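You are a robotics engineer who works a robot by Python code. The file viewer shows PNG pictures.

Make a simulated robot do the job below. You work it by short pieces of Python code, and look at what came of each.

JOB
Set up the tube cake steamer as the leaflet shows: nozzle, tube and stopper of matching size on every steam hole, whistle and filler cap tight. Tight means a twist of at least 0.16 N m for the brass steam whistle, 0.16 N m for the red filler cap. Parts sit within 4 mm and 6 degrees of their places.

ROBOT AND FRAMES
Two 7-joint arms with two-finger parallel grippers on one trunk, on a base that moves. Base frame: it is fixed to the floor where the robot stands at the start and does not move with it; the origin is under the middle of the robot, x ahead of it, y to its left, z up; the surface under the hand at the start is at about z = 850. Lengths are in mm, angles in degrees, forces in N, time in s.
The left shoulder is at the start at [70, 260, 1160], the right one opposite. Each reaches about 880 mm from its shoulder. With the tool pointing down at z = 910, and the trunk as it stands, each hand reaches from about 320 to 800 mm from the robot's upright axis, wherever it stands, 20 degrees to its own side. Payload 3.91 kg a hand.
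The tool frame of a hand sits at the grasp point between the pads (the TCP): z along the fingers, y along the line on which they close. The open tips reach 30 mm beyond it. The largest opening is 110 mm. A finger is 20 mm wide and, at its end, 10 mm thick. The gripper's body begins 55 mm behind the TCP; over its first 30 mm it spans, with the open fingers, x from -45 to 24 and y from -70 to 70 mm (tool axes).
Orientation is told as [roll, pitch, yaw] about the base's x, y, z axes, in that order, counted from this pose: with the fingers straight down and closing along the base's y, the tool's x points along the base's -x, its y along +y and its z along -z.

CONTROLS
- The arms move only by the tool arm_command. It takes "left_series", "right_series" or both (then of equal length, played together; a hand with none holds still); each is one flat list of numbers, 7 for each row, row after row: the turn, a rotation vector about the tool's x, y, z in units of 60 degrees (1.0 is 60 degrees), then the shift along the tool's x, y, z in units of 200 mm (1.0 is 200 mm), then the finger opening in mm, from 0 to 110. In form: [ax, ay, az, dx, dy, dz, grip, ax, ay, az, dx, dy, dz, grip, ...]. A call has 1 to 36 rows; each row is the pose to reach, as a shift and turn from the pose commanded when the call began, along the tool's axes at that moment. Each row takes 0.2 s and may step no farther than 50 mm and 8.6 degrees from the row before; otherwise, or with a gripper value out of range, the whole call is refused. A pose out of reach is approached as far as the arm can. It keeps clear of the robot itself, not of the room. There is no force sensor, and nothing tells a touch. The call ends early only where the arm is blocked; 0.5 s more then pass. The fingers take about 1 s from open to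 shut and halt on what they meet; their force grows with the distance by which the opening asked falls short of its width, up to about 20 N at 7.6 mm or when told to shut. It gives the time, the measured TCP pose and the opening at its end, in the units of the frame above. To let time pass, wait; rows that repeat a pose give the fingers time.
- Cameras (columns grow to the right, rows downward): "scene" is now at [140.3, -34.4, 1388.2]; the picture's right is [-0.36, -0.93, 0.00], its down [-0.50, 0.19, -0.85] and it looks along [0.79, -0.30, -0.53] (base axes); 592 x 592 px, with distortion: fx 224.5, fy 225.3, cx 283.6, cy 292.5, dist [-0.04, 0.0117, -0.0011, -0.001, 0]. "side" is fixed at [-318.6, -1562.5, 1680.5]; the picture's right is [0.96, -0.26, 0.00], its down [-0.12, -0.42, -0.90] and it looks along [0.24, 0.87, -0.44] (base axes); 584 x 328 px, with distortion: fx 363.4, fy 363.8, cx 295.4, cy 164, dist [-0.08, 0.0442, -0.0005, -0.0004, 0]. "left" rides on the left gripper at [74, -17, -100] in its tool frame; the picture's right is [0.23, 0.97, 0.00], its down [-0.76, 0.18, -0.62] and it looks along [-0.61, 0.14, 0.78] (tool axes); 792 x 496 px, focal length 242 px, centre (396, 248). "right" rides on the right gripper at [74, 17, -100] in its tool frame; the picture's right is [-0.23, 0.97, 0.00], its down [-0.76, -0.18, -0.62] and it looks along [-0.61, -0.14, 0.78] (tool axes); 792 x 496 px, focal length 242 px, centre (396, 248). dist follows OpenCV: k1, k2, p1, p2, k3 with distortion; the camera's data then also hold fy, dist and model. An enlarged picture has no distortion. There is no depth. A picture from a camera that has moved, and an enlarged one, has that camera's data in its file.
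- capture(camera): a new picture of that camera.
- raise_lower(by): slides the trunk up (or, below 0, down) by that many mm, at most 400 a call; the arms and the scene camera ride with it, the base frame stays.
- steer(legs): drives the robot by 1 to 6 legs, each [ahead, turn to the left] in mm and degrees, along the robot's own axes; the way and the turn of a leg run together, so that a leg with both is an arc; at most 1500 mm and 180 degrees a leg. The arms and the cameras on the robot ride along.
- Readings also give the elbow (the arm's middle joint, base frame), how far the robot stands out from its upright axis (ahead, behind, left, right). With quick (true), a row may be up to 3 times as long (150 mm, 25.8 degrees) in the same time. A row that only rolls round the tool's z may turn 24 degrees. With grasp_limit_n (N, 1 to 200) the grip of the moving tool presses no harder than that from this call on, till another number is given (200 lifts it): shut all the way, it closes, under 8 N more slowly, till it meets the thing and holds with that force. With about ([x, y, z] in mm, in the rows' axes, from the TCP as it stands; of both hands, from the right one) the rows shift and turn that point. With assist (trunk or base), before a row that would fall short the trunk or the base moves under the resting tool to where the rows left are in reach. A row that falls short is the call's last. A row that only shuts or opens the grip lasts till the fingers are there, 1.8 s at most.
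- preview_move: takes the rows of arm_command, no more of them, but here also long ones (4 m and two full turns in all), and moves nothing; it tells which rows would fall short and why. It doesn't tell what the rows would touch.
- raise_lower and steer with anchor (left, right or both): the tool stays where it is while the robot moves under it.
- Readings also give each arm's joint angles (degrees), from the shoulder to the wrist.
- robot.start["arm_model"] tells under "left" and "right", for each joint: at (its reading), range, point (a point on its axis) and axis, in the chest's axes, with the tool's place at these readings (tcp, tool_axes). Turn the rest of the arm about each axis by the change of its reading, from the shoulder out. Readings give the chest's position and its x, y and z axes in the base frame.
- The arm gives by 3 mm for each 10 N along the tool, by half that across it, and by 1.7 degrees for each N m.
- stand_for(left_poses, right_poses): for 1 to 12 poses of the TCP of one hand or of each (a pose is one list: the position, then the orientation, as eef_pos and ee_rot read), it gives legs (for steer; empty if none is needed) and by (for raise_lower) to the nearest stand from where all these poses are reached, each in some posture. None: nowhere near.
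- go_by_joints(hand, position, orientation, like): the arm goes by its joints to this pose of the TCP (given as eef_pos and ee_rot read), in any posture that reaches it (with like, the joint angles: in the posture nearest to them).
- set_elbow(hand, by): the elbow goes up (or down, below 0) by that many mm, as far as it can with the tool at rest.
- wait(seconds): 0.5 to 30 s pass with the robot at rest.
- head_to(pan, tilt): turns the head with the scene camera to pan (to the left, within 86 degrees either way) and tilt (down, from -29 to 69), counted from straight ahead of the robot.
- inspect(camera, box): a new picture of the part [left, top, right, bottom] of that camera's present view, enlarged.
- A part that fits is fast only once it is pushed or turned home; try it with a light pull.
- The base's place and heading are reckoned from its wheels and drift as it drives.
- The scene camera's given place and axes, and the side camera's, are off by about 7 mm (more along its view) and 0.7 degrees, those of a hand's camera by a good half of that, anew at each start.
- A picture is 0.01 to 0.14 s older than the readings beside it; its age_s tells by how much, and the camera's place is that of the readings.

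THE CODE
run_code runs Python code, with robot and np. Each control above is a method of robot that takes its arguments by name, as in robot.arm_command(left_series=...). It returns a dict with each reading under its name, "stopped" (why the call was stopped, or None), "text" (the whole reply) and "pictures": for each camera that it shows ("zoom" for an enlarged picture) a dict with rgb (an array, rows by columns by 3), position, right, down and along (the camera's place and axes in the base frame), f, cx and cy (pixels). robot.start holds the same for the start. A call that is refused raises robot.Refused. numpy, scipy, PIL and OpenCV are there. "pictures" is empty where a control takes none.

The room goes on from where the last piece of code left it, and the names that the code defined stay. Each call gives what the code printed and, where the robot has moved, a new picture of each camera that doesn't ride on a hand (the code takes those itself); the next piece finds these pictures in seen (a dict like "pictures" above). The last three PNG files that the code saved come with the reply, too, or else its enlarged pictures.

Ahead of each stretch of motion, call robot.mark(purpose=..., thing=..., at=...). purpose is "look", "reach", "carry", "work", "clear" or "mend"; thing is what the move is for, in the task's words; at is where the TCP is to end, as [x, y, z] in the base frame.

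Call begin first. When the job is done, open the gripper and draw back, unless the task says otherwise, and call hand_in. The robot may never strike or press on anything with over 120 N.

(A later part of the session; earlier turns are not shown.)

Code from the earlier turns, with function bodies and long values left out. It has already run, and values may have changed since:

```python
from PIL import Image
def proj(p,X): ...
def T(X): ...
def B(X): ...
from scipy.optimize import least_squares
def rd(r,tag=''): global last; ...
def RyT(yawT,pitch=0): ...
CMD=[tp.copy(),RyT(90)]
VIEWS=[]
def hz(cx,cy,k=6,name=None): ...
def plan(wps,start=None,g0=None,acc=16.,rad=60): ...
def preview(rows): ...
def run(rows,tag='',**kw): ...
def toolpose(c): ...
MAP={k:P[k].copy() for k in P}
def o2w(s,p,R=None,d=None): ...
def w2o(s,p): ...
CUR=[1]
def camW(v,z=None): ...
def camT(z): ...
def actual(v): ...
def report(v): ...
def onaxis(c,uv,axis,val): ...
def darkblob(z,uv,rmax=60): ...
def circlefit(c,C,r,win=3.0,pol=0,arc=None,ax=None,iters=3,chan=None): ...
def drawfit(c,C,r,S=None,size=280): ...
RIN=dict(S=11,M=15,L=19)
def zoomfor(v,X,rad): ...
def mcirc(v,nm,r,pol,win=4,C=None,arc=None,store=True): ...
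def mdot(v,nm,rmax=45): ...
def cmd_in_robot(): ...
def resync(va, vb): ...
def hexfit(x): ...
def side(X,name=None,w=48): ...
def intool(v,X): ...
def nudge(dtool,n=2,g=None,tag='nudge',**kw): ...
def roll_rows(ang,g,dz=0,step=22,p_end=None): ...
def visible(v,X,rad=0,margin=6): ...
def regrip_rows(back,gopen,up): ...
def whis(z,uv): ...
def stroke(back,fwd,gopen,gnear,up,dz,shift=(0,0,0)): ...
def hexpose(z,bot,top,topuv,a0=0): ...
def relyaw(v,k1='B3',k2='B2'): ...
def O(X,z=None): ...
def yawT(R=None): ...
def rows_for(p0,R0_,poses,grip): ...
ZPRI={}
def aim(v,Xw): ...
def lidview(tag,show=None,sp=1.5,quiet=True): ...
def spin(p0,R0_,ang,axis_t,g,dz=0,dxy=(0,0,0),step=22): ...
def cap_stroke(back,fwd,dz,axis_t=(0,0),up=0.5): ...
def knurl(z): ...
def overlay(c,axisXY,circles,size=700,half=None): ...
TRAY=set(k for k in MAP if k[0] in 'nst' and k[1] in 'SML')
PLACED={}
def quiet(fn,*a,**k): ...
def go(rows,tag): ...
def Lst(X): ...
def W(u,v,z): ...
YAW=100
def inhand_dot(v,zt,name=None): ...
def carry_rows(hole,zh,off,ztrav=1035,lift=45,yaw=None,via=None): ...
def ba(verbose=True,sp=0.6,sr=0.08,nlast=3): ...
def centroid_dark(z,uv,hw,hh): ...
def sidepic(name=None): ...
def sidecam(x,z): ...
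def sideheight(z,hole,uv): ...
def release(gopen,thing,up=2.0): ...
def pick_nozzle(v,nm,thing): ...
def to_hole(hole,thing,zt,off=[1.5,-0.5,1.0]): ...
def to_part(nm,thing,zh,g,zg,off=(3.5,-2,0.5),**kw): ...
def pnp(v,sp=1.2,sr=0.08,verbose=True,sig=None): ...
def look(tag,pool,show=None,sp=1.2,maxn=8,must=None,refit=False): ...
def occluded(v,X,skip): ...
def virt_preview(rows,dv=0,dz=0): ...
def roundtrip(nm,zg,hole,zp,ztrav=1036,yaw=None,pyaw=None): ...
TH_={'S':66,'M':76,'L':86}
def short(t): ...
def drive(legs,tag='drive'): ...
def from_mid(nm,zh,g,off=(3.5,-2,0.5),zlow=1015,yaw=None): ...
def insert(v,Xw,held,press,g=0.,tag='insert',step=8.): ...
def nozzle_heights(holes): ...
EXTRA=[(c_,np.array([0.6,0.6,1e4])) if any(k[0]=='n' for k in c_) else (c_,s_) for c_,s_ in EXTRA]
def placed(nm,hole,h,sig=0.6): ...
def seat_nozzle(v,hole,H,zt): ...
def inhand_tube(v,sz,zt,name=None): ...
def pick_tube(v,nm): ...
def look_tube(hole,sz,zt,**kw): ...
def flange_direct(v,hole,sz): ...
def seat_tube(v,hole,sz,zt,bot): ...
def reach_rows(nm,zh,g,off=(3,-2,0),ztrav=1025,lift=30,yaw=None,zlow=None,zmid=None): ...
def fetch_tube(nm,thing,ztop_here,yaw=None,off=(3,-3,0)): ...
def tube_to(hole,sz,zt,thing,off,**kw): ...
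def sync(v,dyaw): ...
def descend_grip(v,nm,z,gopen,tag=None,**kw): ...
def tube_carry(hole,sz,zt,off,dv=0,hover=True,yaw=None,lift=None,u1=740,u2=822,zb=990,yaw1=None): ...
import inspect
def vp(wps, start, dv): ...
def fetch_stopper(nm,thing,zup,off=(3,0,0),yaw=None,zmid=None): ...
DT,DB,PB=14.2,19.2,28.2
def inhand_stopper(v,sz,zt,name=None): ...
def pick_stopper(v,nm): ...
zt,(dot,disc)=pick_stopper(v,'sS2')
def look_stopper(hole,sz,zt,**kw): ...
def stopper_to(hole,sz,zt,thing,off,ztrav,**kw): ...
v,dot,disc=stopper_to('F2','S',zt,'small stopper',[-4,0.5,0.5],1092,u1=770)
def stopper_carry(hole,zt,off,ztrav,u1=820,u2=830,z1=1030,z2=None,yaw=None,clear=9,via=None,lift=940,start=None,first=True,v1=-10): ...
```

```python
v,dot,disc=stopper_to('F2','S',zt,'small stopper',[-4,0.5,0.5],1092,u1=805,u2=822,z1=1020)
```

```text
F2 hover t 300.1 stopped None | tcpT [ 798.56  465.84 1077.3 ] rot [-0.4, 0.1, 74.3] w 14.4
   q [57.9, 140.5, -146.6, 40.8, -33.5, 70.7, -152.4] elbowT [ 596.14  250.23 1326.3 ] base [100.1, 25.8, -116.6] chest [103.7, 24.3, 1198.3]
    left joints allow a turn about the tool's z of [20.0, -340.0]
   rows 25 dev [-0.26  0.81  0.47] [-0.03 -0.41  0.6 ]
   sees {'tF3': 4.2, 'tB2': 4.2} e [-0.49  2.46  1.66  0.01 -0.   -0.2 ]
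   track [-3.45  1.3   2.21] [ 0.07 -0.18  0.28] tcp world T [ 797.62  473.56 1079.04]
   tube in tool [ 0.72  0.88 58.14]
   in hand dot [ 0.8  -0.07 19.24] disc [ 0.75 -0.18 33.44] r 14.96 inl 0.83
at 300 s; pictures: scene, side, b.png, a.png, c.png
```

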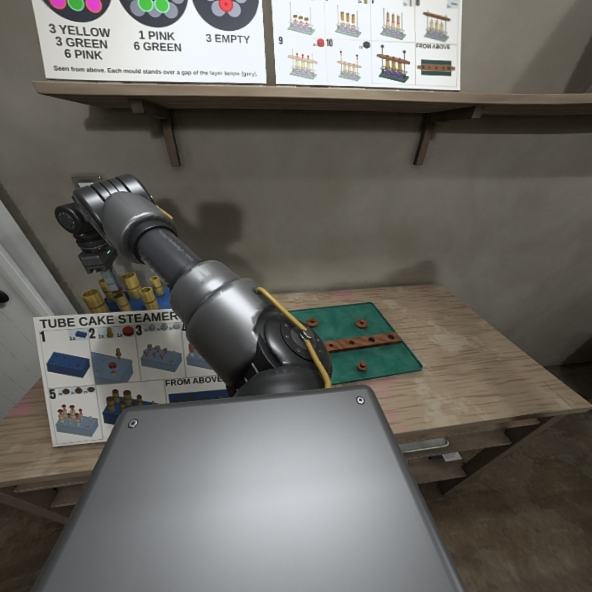

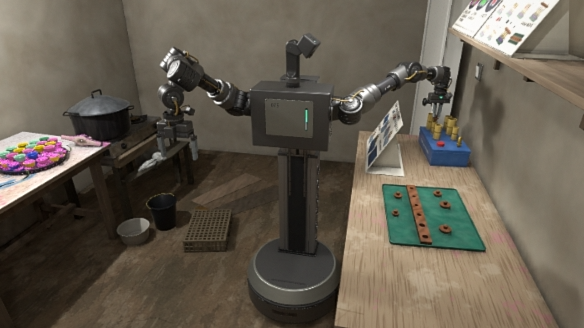

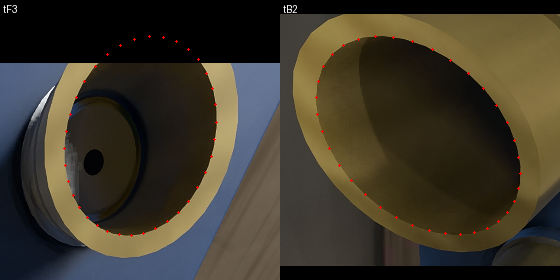

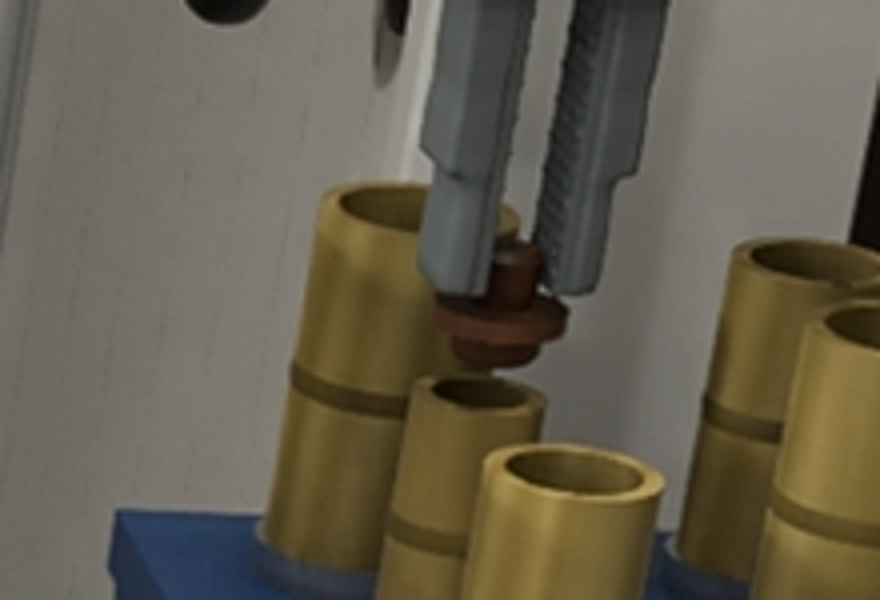

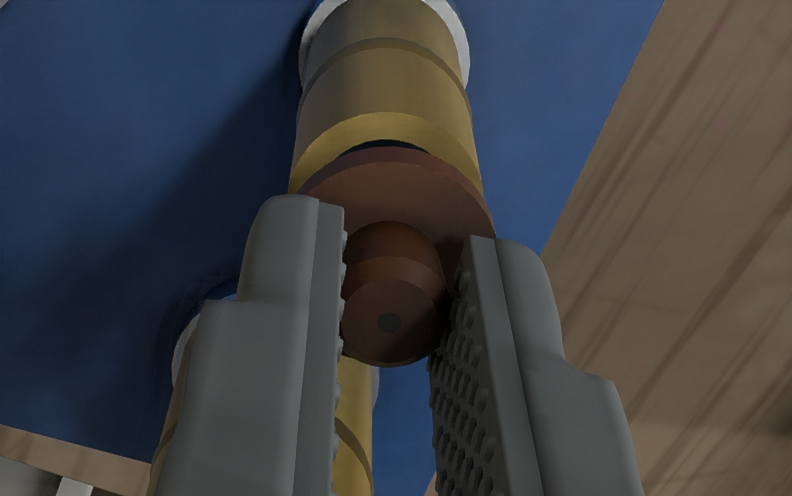

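```python
def rim_direct(v,hole,sz,name=None,win=2.2):
    X=intool(v,MAP['t'+hole]); c=camT(v['hz']); r=RIN[sz]+4; out=None
    f=circlefit(c,X,r-0.1,win,-1,arc=[(-70,45)])
    if f is None or f[2]<0.5: print('   rim not fitted',f and f[:3]); C=X
    else:
        C=np.r_[least_squares(lambda x:np.linalg.norm(f[3]-x,axis=1)-(r-0.08),f[0][:2]).x,X[2]]
        print('   rim by map',X,'direct',C,'r %.2f inl %.2f'%f[1:3]); out=C
    if name: Image.fromarray(overlay(c,C,[(r,C[2]),(r-4,C[2]),(r+2,C[2]+TH_[sz])])).save(name)
    return out
C=rim_direct(v,'F2','S','a.png')
```

```text
rim by map [ 0.72  0.88 58.14] direct [-1.82  0.29 58.14] r 14.90 inl 0.72
at 300 s; pictures: a.png
```

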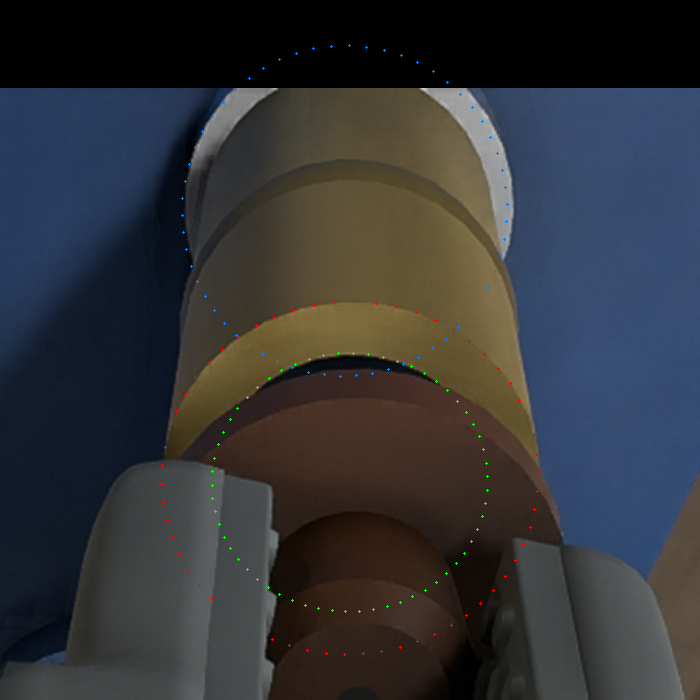

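```python
def plugpoint(dot,disc,zt):
    xy=dot[:2] if disc is None else 0.5*(dot[:2]+disc[:2])+0.8*(disc[:2]-dot[:2])
    return np.r_[xy,zt+DB]
held=plugpoint(dot,disc,zt); p,R=o2w(v['stand'],*actual(v))
insert(v,p+R@C,held,-11.0,tag='approach')
v,dot,disc=look_stopper('F2','S',zt); v['skip']=True
C=rim_direct(v,'F2','S','c.png',win=3)
```

```text
shift [ -0.89   2.44 -19.71]
approach t 301.2 stopped None | tcpT [ 794.65  470.38 1067.  ] rot [-0.4, 0.2, 74.3] w 14.4
   q [59.7, 140.6, -146.2, 40.0, -36.8, 69.4, -155.6] elbowT [ 596.7   256.09 1319.4 ] base [100.1, 25.8, -116.6] chest [104.5, 25.9, 1200.3]
    left joints allow a turn about the tool's z of [20.0, -340.0]
   rows 4 dev [-3.29  2.91 -1.12] [-0.13 -0.43  0.6 ]
   sees {'tB2': 0.1} e [-0.43  1.49  0.02  0.    0.    0.01]
   track [-4.85  3.25  0.35] [-0.05 -0.16  0.38] tcp world T [ 795.31  477.95 1068.47]
   tube in tool [ 5.36 -0.65 47.59]
   in hand dot [ 0.8  -0.07 19.24] disc [ 0.75 -0.19 33.44] r 14.78 inl 0.83
   rim by map [ 5.36 -0.65 47.59] direct [ 3.1  -2.36 47.59] r 14.86 inl 0.67
at 301 s; pictures: scene, side, b.png, a.png, c.png
```

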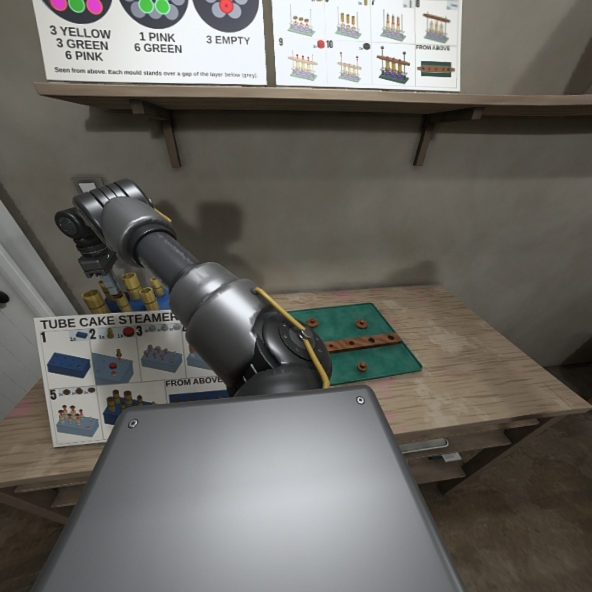

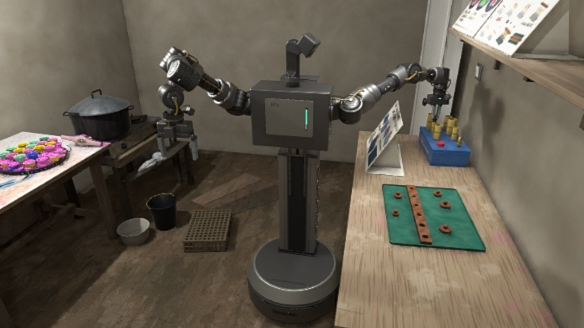

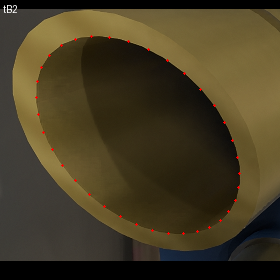

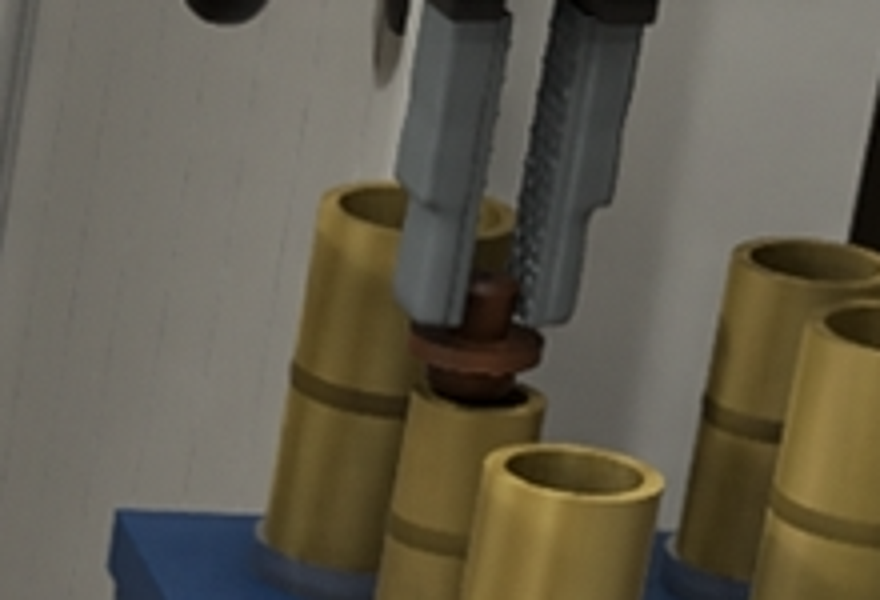

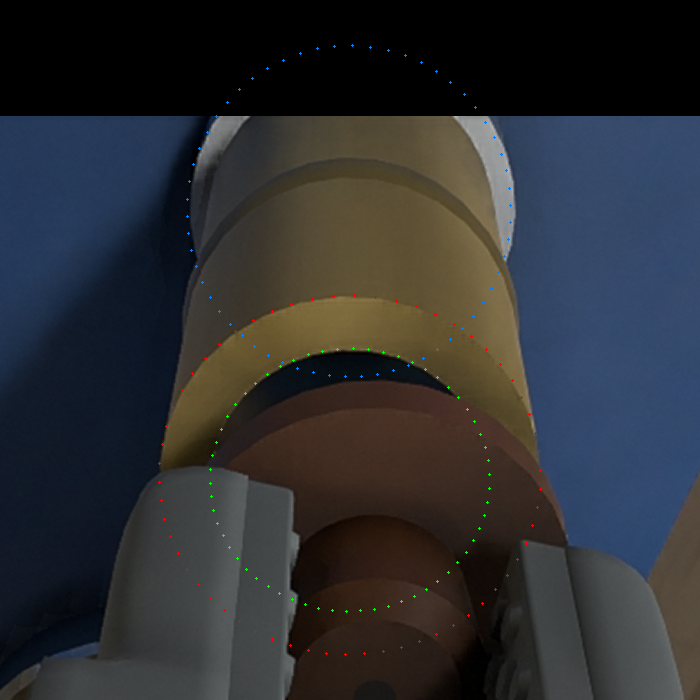

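```python
held=plugpoint(dot,disc,zt); p,R=o2w(v['stand'],*actual(v))
d=w2o(CUR[0],p+R@C)-w2o(CUR[0],p+R@held); print(T(d))
run([(CMD[0]+np.r_[0.9*d[:2],0.3],CMD[1],0.)],'centre')
v,dot,disc=look_stopper('F2','S',zt); v['skip']=True
C=rim_direct(v,'F2','S','c.png',win=3)
```

```text
[ 2.56 -1.94 -9.14]
centre t 301.8 stopped None | tcpT [ 797.76  467.23 1067.3 ] rot [-0.4, 0.1, 74.3] w 14.4
   q [59.7, 140.3, -146.3, 39.8, -36.8, 69.6, -155.3] elbowT [ 597.89  252.77 1320.5 ] base [100.1, 25.8, -116.6] chest [104.6, 25.7, 1200.3]
    left joints allow a turn about the tool's z of [20.0, -340.0]
   rows 1 dev [-2.48  1.51 -1.12] [-0.03 -0.41  0.6 ]
   sees {'tF3': 3.7, 'tB2': 3.6} e [-1.7   1.42  2.37 -0.   -0.01 -0.22]
   track [-5.87  2.76  1.24] [ 0.07 -0.19  0.22] tcp world T [ 796.6   475.71 1069.66]
   tube in tool [ 3.02  0.25 48.77]
   in hand dot [ 0.8  -0.08 19.24] disc [ 0.78 -0.14 33.44] r 14.83 inl 0.86
   rim by map [ 3.02  0.25 48.77] direct [ 0.6  -0.11 48.77] r 15.93 inl 0.67
at 302 s; pictures: scene, side, b.png, a.png, c.png
```

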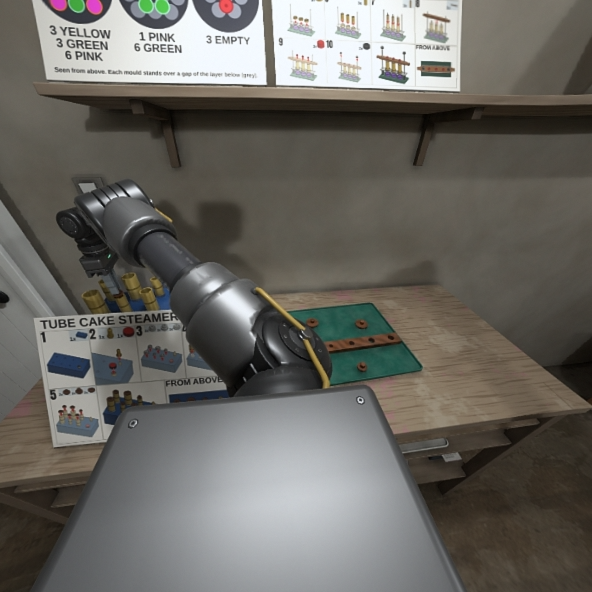

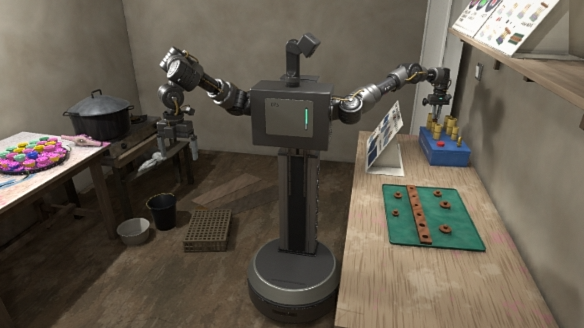

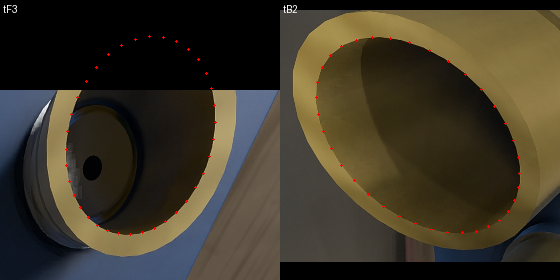

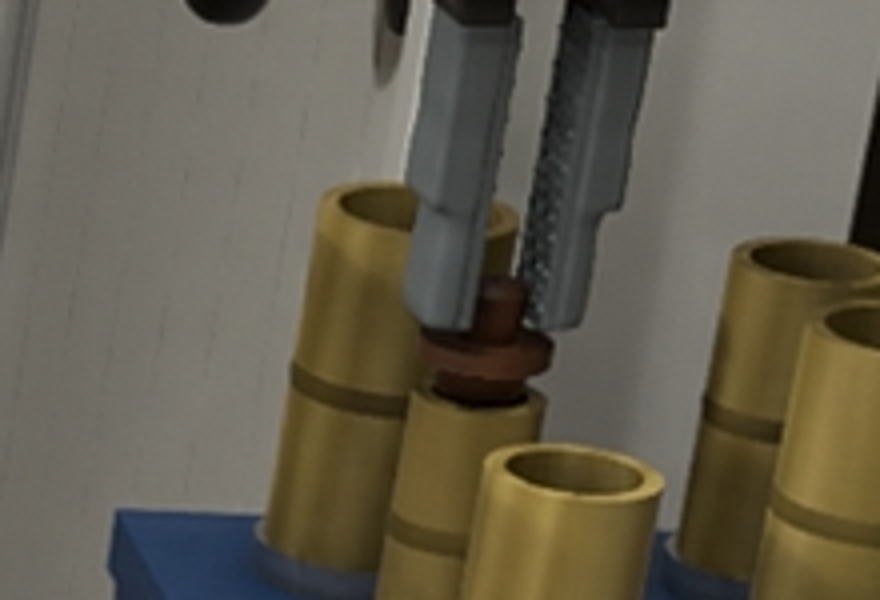

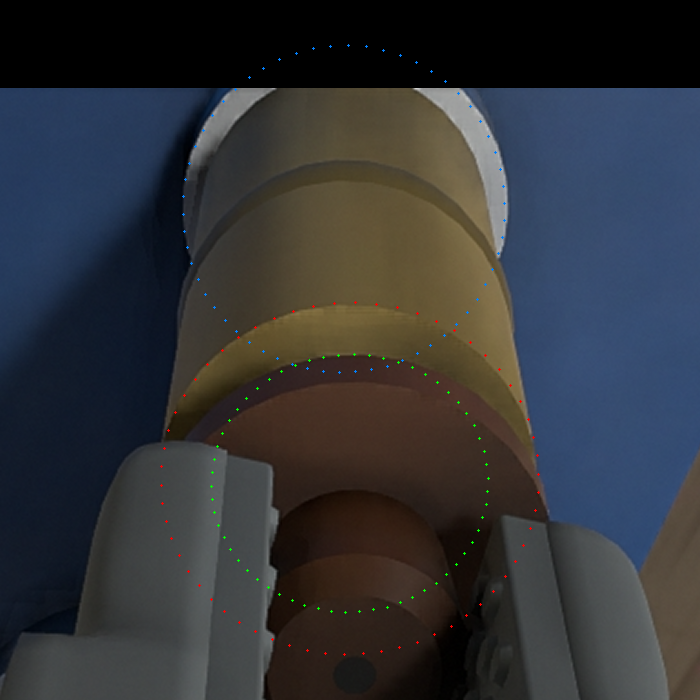

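```python
run([(CMD[0]+[0,0,-h],CMD[1],0.) for h in (3,7.5,11.0)],'insert')
v,dot,disc=look_stopper('F2','S',zt); v['skip']=True
```

```text
insert t 302.8 stopped None | tcpT [ 795.75  467.46 1059.  ] rot [-0.5, -0.1, 74.3] w 14.4
   q [60.7, 140.3, -146.2, 40.2, -36.6, 68.1, -155.0] elbowT [ 596.52  255.78 1316.5 ] base [100.1, 25.8, -116.6] chest [102.4, 25.7, 1200.6]
    left joints allow a turn about the tool's z of [20.0, -340.0]
   rows 3 dev [-4.49  1.74  1.58] [ 0.19 -0.47  0.6 ]
   sees {'tF3': 2.8, 'tB2': 3.1} e [-1.3   0.9   2.5  -0.   -0.01 -0.22]
   track [-5.92  2.74  3.58] [ 0.25 -0.39  0.21] tcp world T [ 796.56  475.69 1061.  ]
   tube in tool [ 3.09  0.33 40.1 ]
   in hand dot [ 0.76 -0.08 19.24] disc [ 0.78 -0.14 33.44] r 14.84 inl 0.77
at 303 s; pictures: scene, side, b.png, a.png, c.png
```

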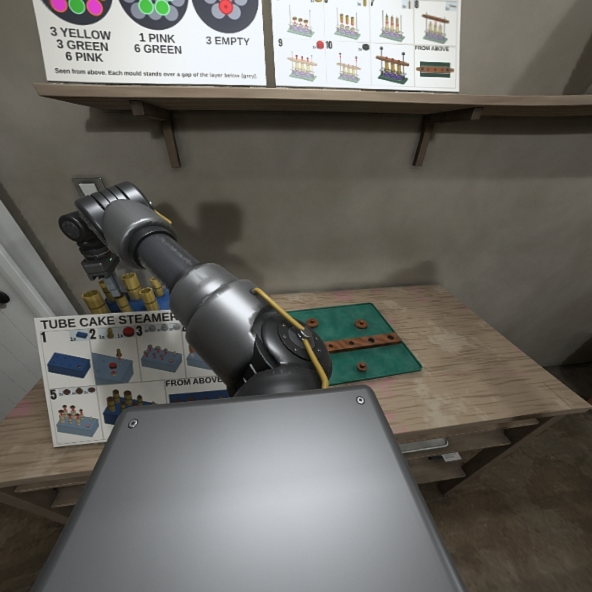

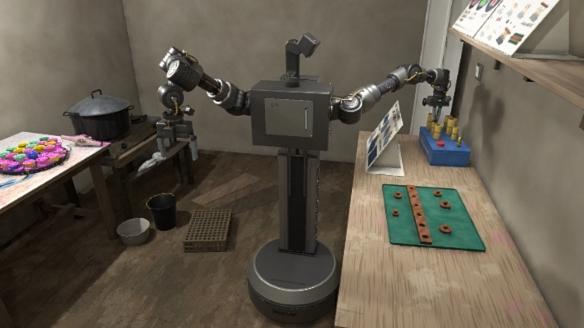

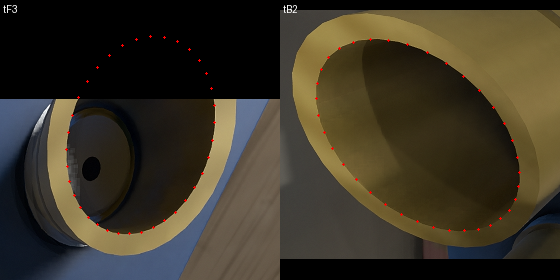

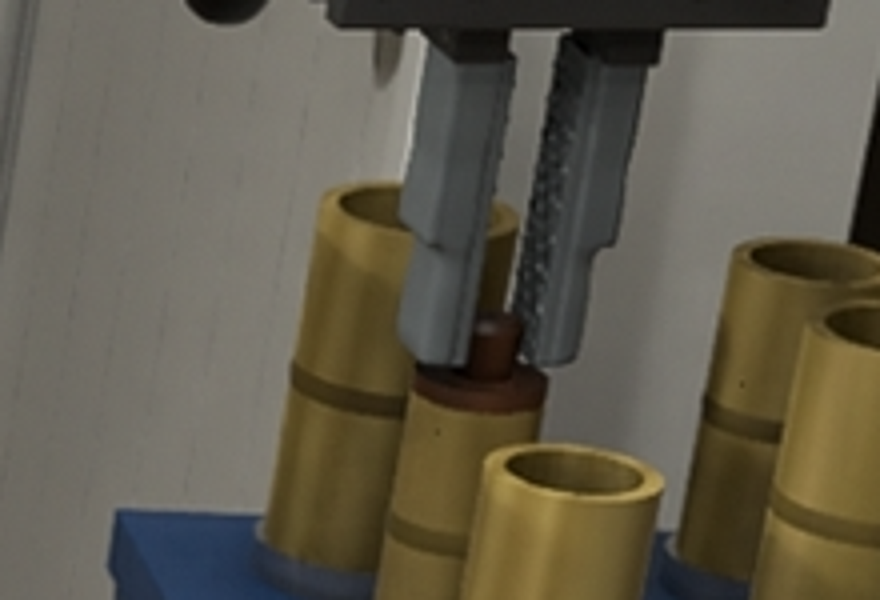

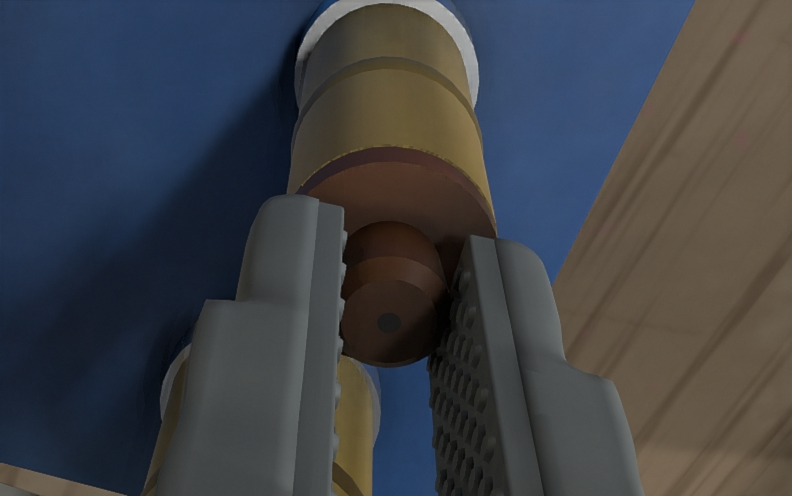

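```python
def book_stopper(hole):
    del PLACED['t'+hole]; nm='k'+hole; MAP[nm]=MAP['t'+hole]+[0,0,DB]; ZPRI[nm]=(MAP[nm][2],0.5); PLACED[nm]=hole; EXTRA.append(({nm:1,'t'+hole:-1},np.array([1.,1.,1e4])))
book_stopper('F2')
release(30,'small stopper',up=2.5)
robot.mark(purpose='reach',thing='large stopper',at=Lst(O(MAP['sL2'],902)))
def reach2(nm,zup,off=(3,0,0),yaw=95,u1=800,u2=825,z1=1020,z2=None,g=32,via=None,zh=938):
    tg=O(MAP[nm],zh)-B(off)
    wps=[dict(p=np.r_[CMD[0][:2],zup],v=32,r=12)]
    if via: wps.append(dict(p=W(*via,zup),r=50))
    wps+=[dict(p=W(u2,305,z2 or zup-8),r=80),dict(p=W(u1,10,z1),R=RyT(yaw),g=g,r=100),dict(p=np.r_[tg[:2],zh+40],r=25),dict(p=tg,v=25)]
    return plan(wps)
def hover_look(nm,**kw):
    v=look(nm+'_hover',TRAY,must=nm,**kw); print('   target in tool',intool(v,MAP[nm])); Image.fromarray(v['rgb']).save('b.png'); return v
go(reach2('sL2',1086),'sL2 hover'); v=hover_look('sL2'); sidepic('a.png')
```

```text
open t 303.6 stopped None | tcpT [ 795.84  467.51 1058.9 ] rot [-0.4, -0.1, 74.3] w 30.2
   q [60.4, 140.4, -145.9, 40.6, -36.6, 67.9, -155.0] elbowT [ 598.06  251.07 1316.  ] base [100.1, 25.8, -116.5] chest [103.4, 24.6, 1200.4]
    left joints allow a turn about the tool's z of [20.0, -340.0]
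   rows 1 dev [-4.4   1.78 -1.02] [ 0.17 -0.38  0.6 ]
sL2 hover t 308.7 stopped None | tcpT [ 746.15 -346.47  937.8 ] rot [-0.3, 0.0, 69.4] w 31.4
   q [-39.2, 121.4, -3.5, 86.1, -44.4, 26.4, -66.3] elbowT [ 666.28 -150.8  1329.5 ] base [100.1, 25.8, -116.6] chest [102.3, 24.0, 1198.4]
    left joints allow a turn about the tool's z of [140.0, -250.0]
   rows 23 dev [ 2.94 -0.01 -0.2 ] [ 0.03 -0.3   0.7 ]
   sees {'sL2': 0.2} e [-1.09  0.93  0.16  0.    0.    0.  ]
   track [ 1.53  0.22 -1.09] [ 0.13 -0.27  0.5 ] tcp world T [ 749.76 -339.17  936.91]
   target in tool [ 0.46 -1.19 52.91]
at 309 s; pictures: scene, side, b.png, a.png
```

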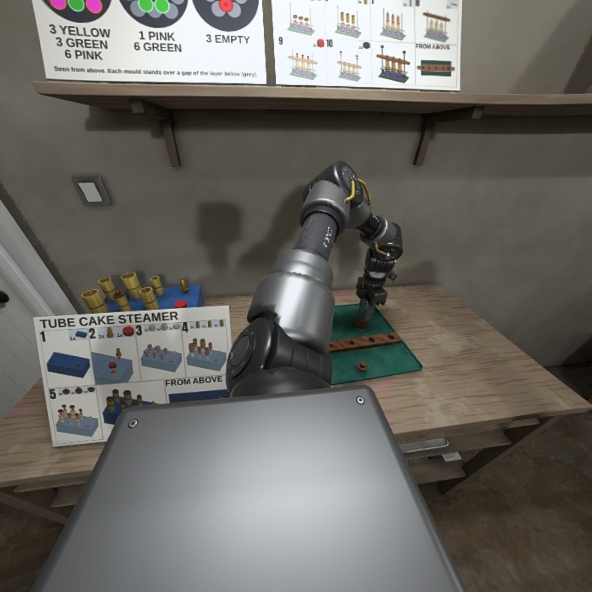

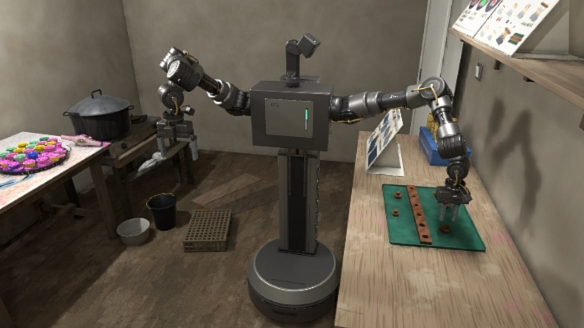

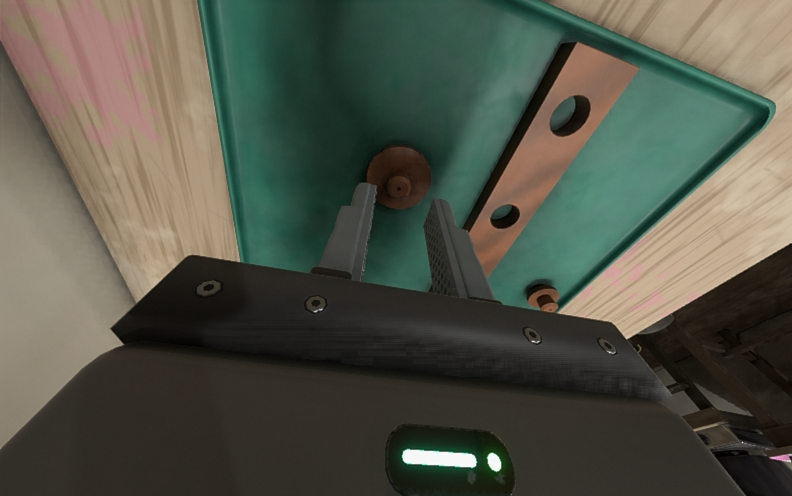

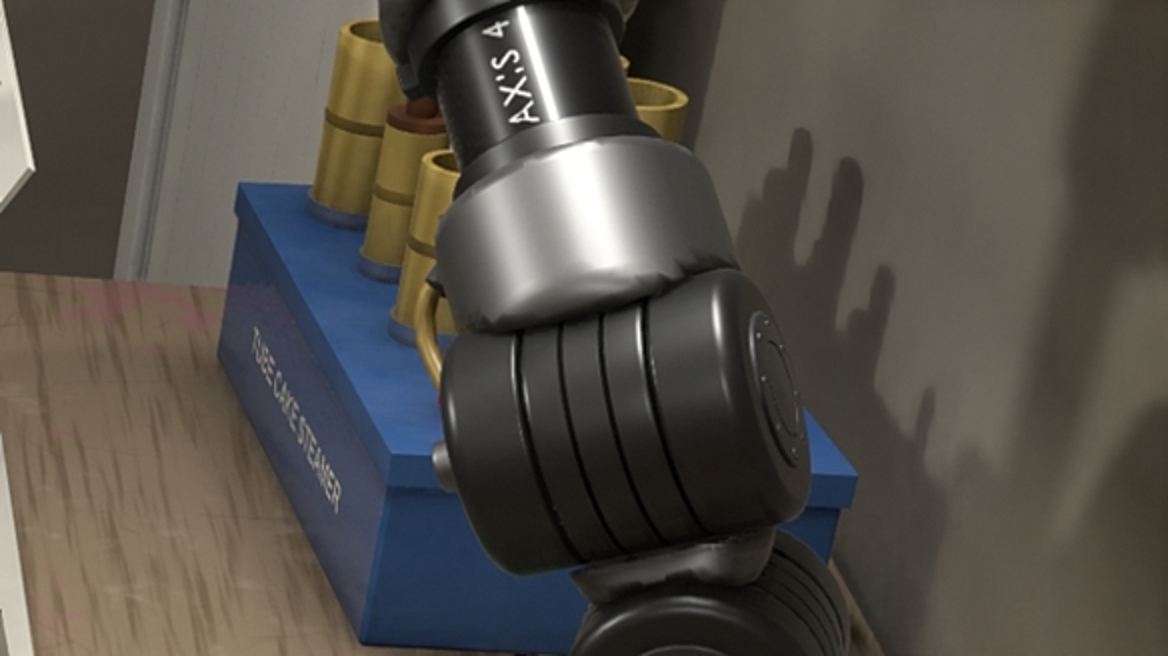

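```python
zt,(dot,disc)=pick_stopper(v,'sL2'); print(zt)
def vpath(pts,dv,dz=0):
    s=(CMD[0]+B([0,dv,dz]),CMD[1])
    rows=plan([dict(p=s[0]+[0,0,50],r=18)]+pts,start=s)
    if len(rows)>36:
        k=np.unique(np.round(np.linspace(0,len(rows)-1,36)).astype(int)); rows=[rows[i] for i in k]
    t=virt_preview(rows,dv,dz)
    if t.startswith('every'): return 'ok'
    import re
    m=re.search(r'\(row (\d+): (.*?)(\(1 is.*?\))?; short by ([\d.]+)',t)
    return 'X r%s/%d %s %s'%(m.group(1),len(rows),m.group(2)[:22],m.group(4)) if m else t[:80]
def holepts(hole,ztrav,u2=830,yaw=100):
    X=MAP['t'+hole]; tg=O(X,X[2]+38-3)
    return [dict(p=W(810,120,1040),R=RyT(yaw),r=100),dict(p=W(u2,305,ztrav-8),r=60),dict(p=np.r_[tg[:2],ztrav],r=12),dict(p=tg)]
for dz in (0,40):
  for dv in (110,150,170,190):
    print(dz,dv,[ (h,vpath(holepts(h,z),dv,dz)) for h,z in (('F1',1102),('B2',1102),('B1',1105))])
```

```text
sL2 grip t 310.4 stopped None | tcpT [ 745.93 -344.9   901.5 ] rot [-0.2, -0.1, 69.4] w 14.3
   q [-45.4, 120.1, -1.2, 84.9, -40.9, 24.4, -65.5] elbowT [ 669.3 -156.  1309. ] base [100.1, 25.8, -116.5] chest [102.6, 23.9, 1198.4]
    left joints allow a turn about the tool's z of [140.0, -250.0]
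   rows 5 dev [ 1.25  1.77 -1.89] [ 0.12 -0.19  0.7 ]
   sees {} e None
   track [ 2.79  1.73 -1.64] [ 0.24 -0.13  0.44] tcp world T [ 752.49 -337.87  901.75]
   in hand dot [ 1.76 -0.14 17.75] disc [ 3.14 -0.54 31.95] r 21.96 inl 1.00
17.750436636372797
0 110 [('F1', 'ok'), ('B2', 'ok'), ('B1', 'X r20/23 joint 3 at its end  10.0')]
0 150 [('F1', 'ok'), ('B2', 'ok'), ('B1', 'X r20/22 joint 3 at its end  9.0')]
0 170 [('F1', 'ok'), ('B2', 'ok'), ('B1', 'ok')]
0 190 [('F1', 'ok'), ('B2', 'ok'), ('B1', 'ok')]
40 110 [('F1', 'ok'), ('B2', 'ok'), ('B1', 'X r20/23 joint 3 at its end  10.0')]
40 150 [('F1', 'ok'), ('B2', 'ok'), ('B1', 'X r20/22 joint 3 at its end  9.0')]
40 170 [('F1', 'ok'), ('B2', 'ok'), ('B1', 'ok')]
40 190 [('F1', 'ok'), ('B2', 'ok'), ('B1', 'ok')]
at 310 s; pictures: scene, side, a.png
```

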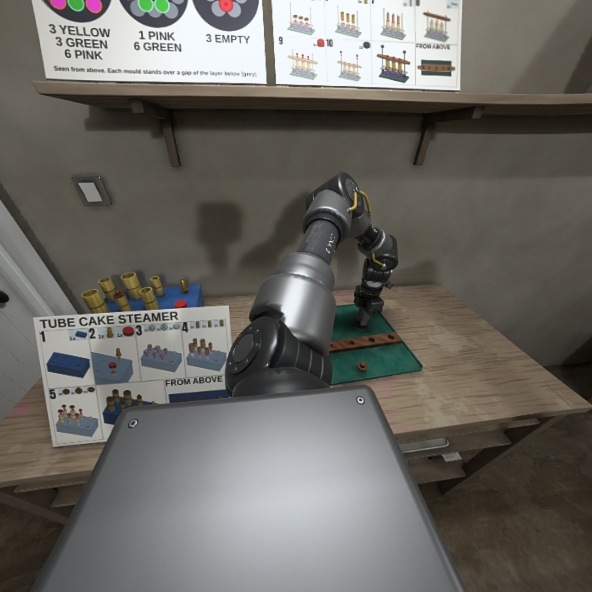

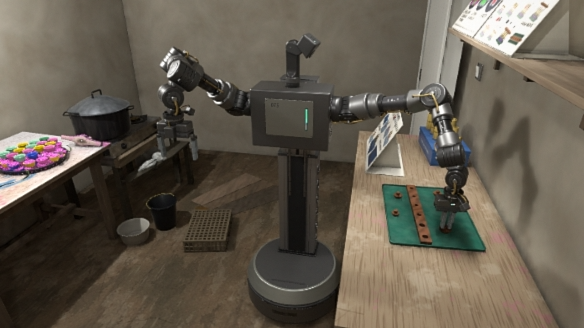

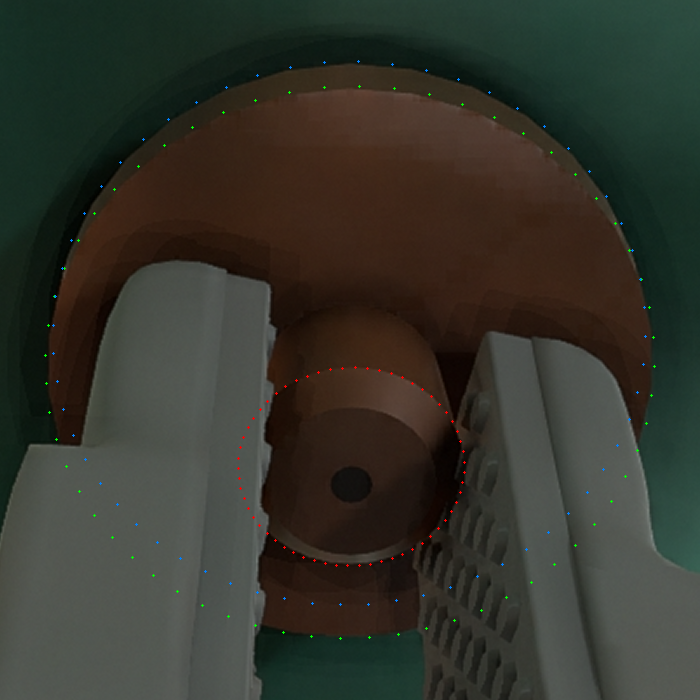

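```python
def inhand_stopper(v,sz,zt,name=None):
    dot,_=inhand_dot(v,zt); R_=RIN[sz]+4; ct=camT(v['cam'])
    z=hz(*proj(ct,[8,0,zt+DT]),4); c=camT(z); v['hz']=z
    f=circlefit(c,[dot[0],dot[1],zt+DT],R_-0.15,0.7,-1,arc=[(-65,40)]); disc=None
    if f is not None and f[2]>0.5: disc=np.r_[least_squares(lambda x:np.linalg.norm(f[3]-x,axis=1)-(R_-0.12),f[0][:2]).x,zt+DT]
    print('   in hand dot',dot,'disc',disc,f and 'r %.2f inl %.2f'%f[1:3])
    if name: Image.fromarray(overlay(c,dot,[(8,zt+2),(R_,zt+DT),(R_,zt+DB)])).save(name)
    return dot,disc
print(inhand_stopper(VIEWS[-1],'L',zt))
def pickpts(nm,yaw=95):
    tg=O(MAP[nm],900); return [dict(p=np.r_[tg[:2],980],R=RyT(yaw),r=20),dict(p=tg,r=0),dict(p=np.r_[tg[:2],945],r=18)]
for dv in (170,180,190):
    print(dv,[(nm,h,vpath(pickpts(nm)+holepts(h,z),dv)) for nm,h,z in (('sL1','B2',1102),('sS1','B3',1085),('sM2','B1',1110),('sM1','B1',1110),('sM2','F3',1092),('sM1','F3',1092))])
```

```text
in hand dot [ 1.76 -0.15 17.75] disc [ 1.65 -0.11 31.95] r 22.56 inl 0.80
(array([ 1.76, -0.15, 17.75]), array([ 1.65, -0.11, 31.95]))
170 [('sL1', 'B2', 'ok'), ('sS1', 'B3', 'ok'), ('sM2', 'B1', 'ok'), ('sM1', 'B1', 'ok'), ('sM2', 'F3', 'ok'), ('sM1', 'F3', 'ok')]
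180 [('sL1', 'B2', 'ok'), ('sS1', 'B3', 'ok'), ('sM2', 'B1', 'ok'), ('sM1', 'B1', 'ok'), ('sM2', 'F3', 'ok'), ('sM1', 'F3', 'ok')]
190 [('sL1', 'B2', 'ok'), ('sS1', 'B3', 'ok'), ('sM2', 'B1', 'ok'), ('sM1', 'B1', 'ok'), ('sM2', 'F3', 'ok'), ('sM1', 'F3', 'ok')]
at 310 s; pictures: scene, side, 1191_zoom.png, 1192_zoom.png
```

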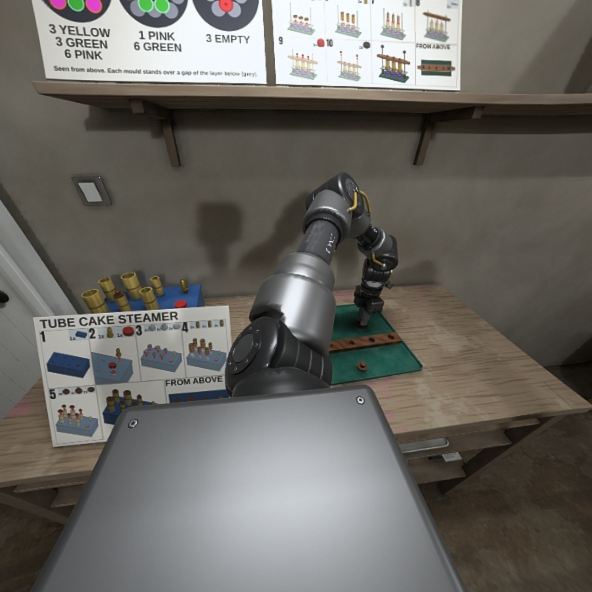

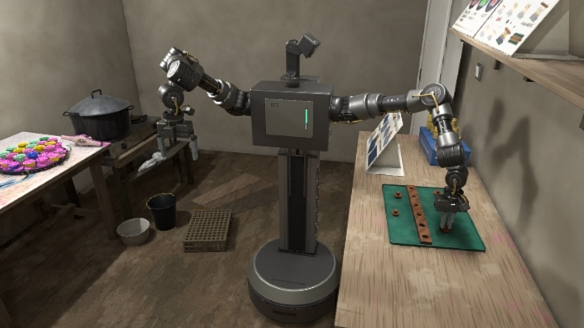

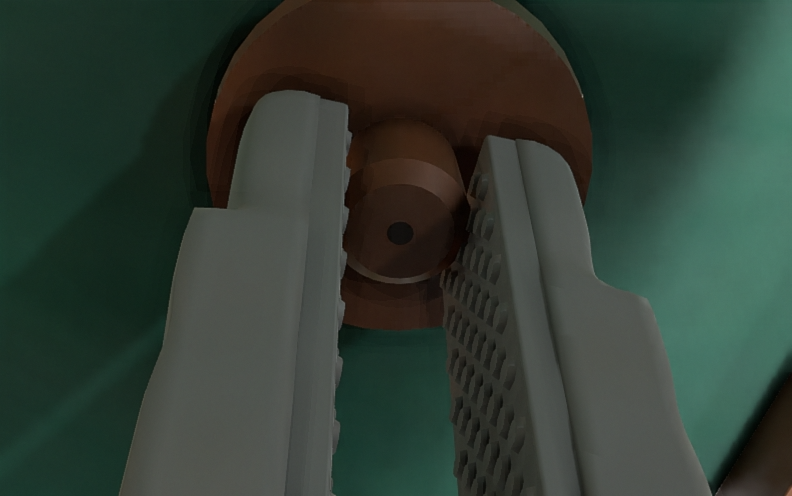

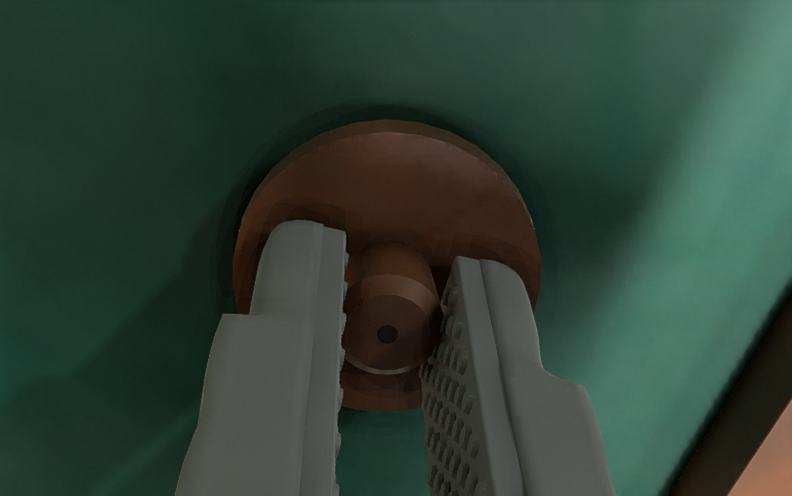

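```python
robot.mark(purpose='carry',thing='large stopper',at=Lst(O(MAP['tF1'],MAP['tF1'][2]+DB+zt)))
go(plan([dict(p=np.r_[CMD[0][:2],945],g=0,v=36,r=18),dict(p=W(805,-90,1030),R=RyT(100))],g0=0),'lift')
drive([[-193,0]])
v=look('after_drive',TRAY,'a.png',sp=5,refit=True)
rows=stopper_carry('F1',zt,[-2.5,1.5,0],1106,u2=828,z2=1096,first=False,clear=7); print(len(rows),preview(rows)[:200])
```

```text
lift t 312.8 stopped None | tcpT [ 801.12  -93.64 1029.4 ] rot [-0.3, -0.1, 74.0] w 14.3
   q [19.8, 130.8, -63.4, 103.7, -45.4, 28.6, -83.6] elbowT [ 644.36   60.57 1417.1 ] base [100.1, 25.8, -116.5] chest [102.8, 23.6, 1198.4]
    left joints allow a turn about the tool's z of [100.0, -260.0]
   rows 10 dev [ 0.29  3.62 -0.6 ] [ 0.15 -0.28  0.3 ]
drive t 315.1 stopped None | tcpT [ 802.73   89.98 1030.6 ] rot [-0.4, -0.2, 74.1] w 14.3
   q [19.8, 130.8, -63.3, 103.7, -45.4, 28.5, -83.5] elbowT [ 647.48  251.07 1417.9 ] base [185.9, 189.1, -116.3] chest [186.3, 188.5, 1199.6]
   stand [  82.87  251.89  -90.   1199.6 ] dev [-0.91  2.75  0.6 ] [ 0.27 -0.36  0.2 ] est diff [ 4.52  1.66 -0.39]
   sees {} e None
   track [-1.33  3.16  1.48] [ 0.34 -0.26  0.18] tcp world T [ 805.84   97.66 1031.48]
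14 every row is in reach
at 315 s; pictures: scene, side
```

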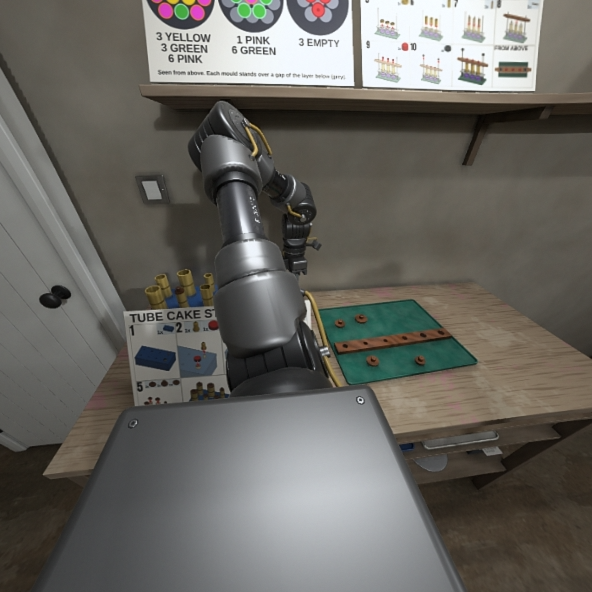

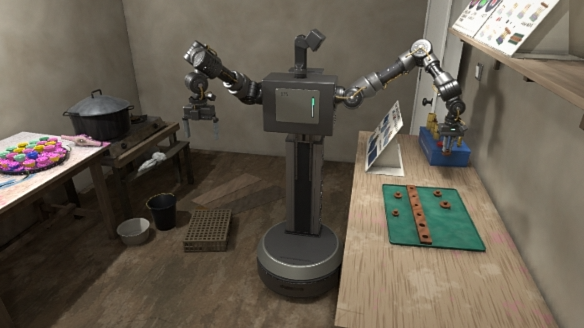

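```python
VIEWS.pop()
go(rows,'F1 hover')
v,dot,disc=look_stopper('F1','L',zt,sp=5,refit=True)
C=rim_direct(v,'F1','L','c.png',win=3)
```

```text
F1 hover t 318.8 stopped None | tcpT [ 787.26  546.03 1094.2 ] rot [-0.3, -0.1, 74.1] w 14.3
   q [35.1, 145.8, -139.3, 76.8, -2.6, 55.4, -120.6] elbowT [ 573.42  375.87 1434.4 ] base [185.9, 189.1, -116.3] chest [186.7, 189.3, 1199.9]
    left joints allow a turn about the tool's z of [60.0, -290.0]
   rows 14 dev [-3.34  1.8   0.43] [ 0.15 -0.28  0.4 ]
   sees {'kF2': 0.0, 'tB1': 0.0} e [ 0.  0.  0.  0. -0.  0.]
   track [-3.29  1.82  0.3 ] [ 0.13 -0.18  0.35] tcp world T [ 783.72  557.72 1094.07]
   tube in tool [ 5.99 -5.14 53.26]
   in hand dot [ 1.61 -0.04 17.75] disc [ 1.55 -0.04 31.95] r 22.85 inl 0.83
   rim by map [ 5.99 -5.14 53.26] direct [ 8.5  -4.44 53.26] r 23.47 inl 0.74
at 319 s; pictures: scene, side, b.png, a.png, c.png
```

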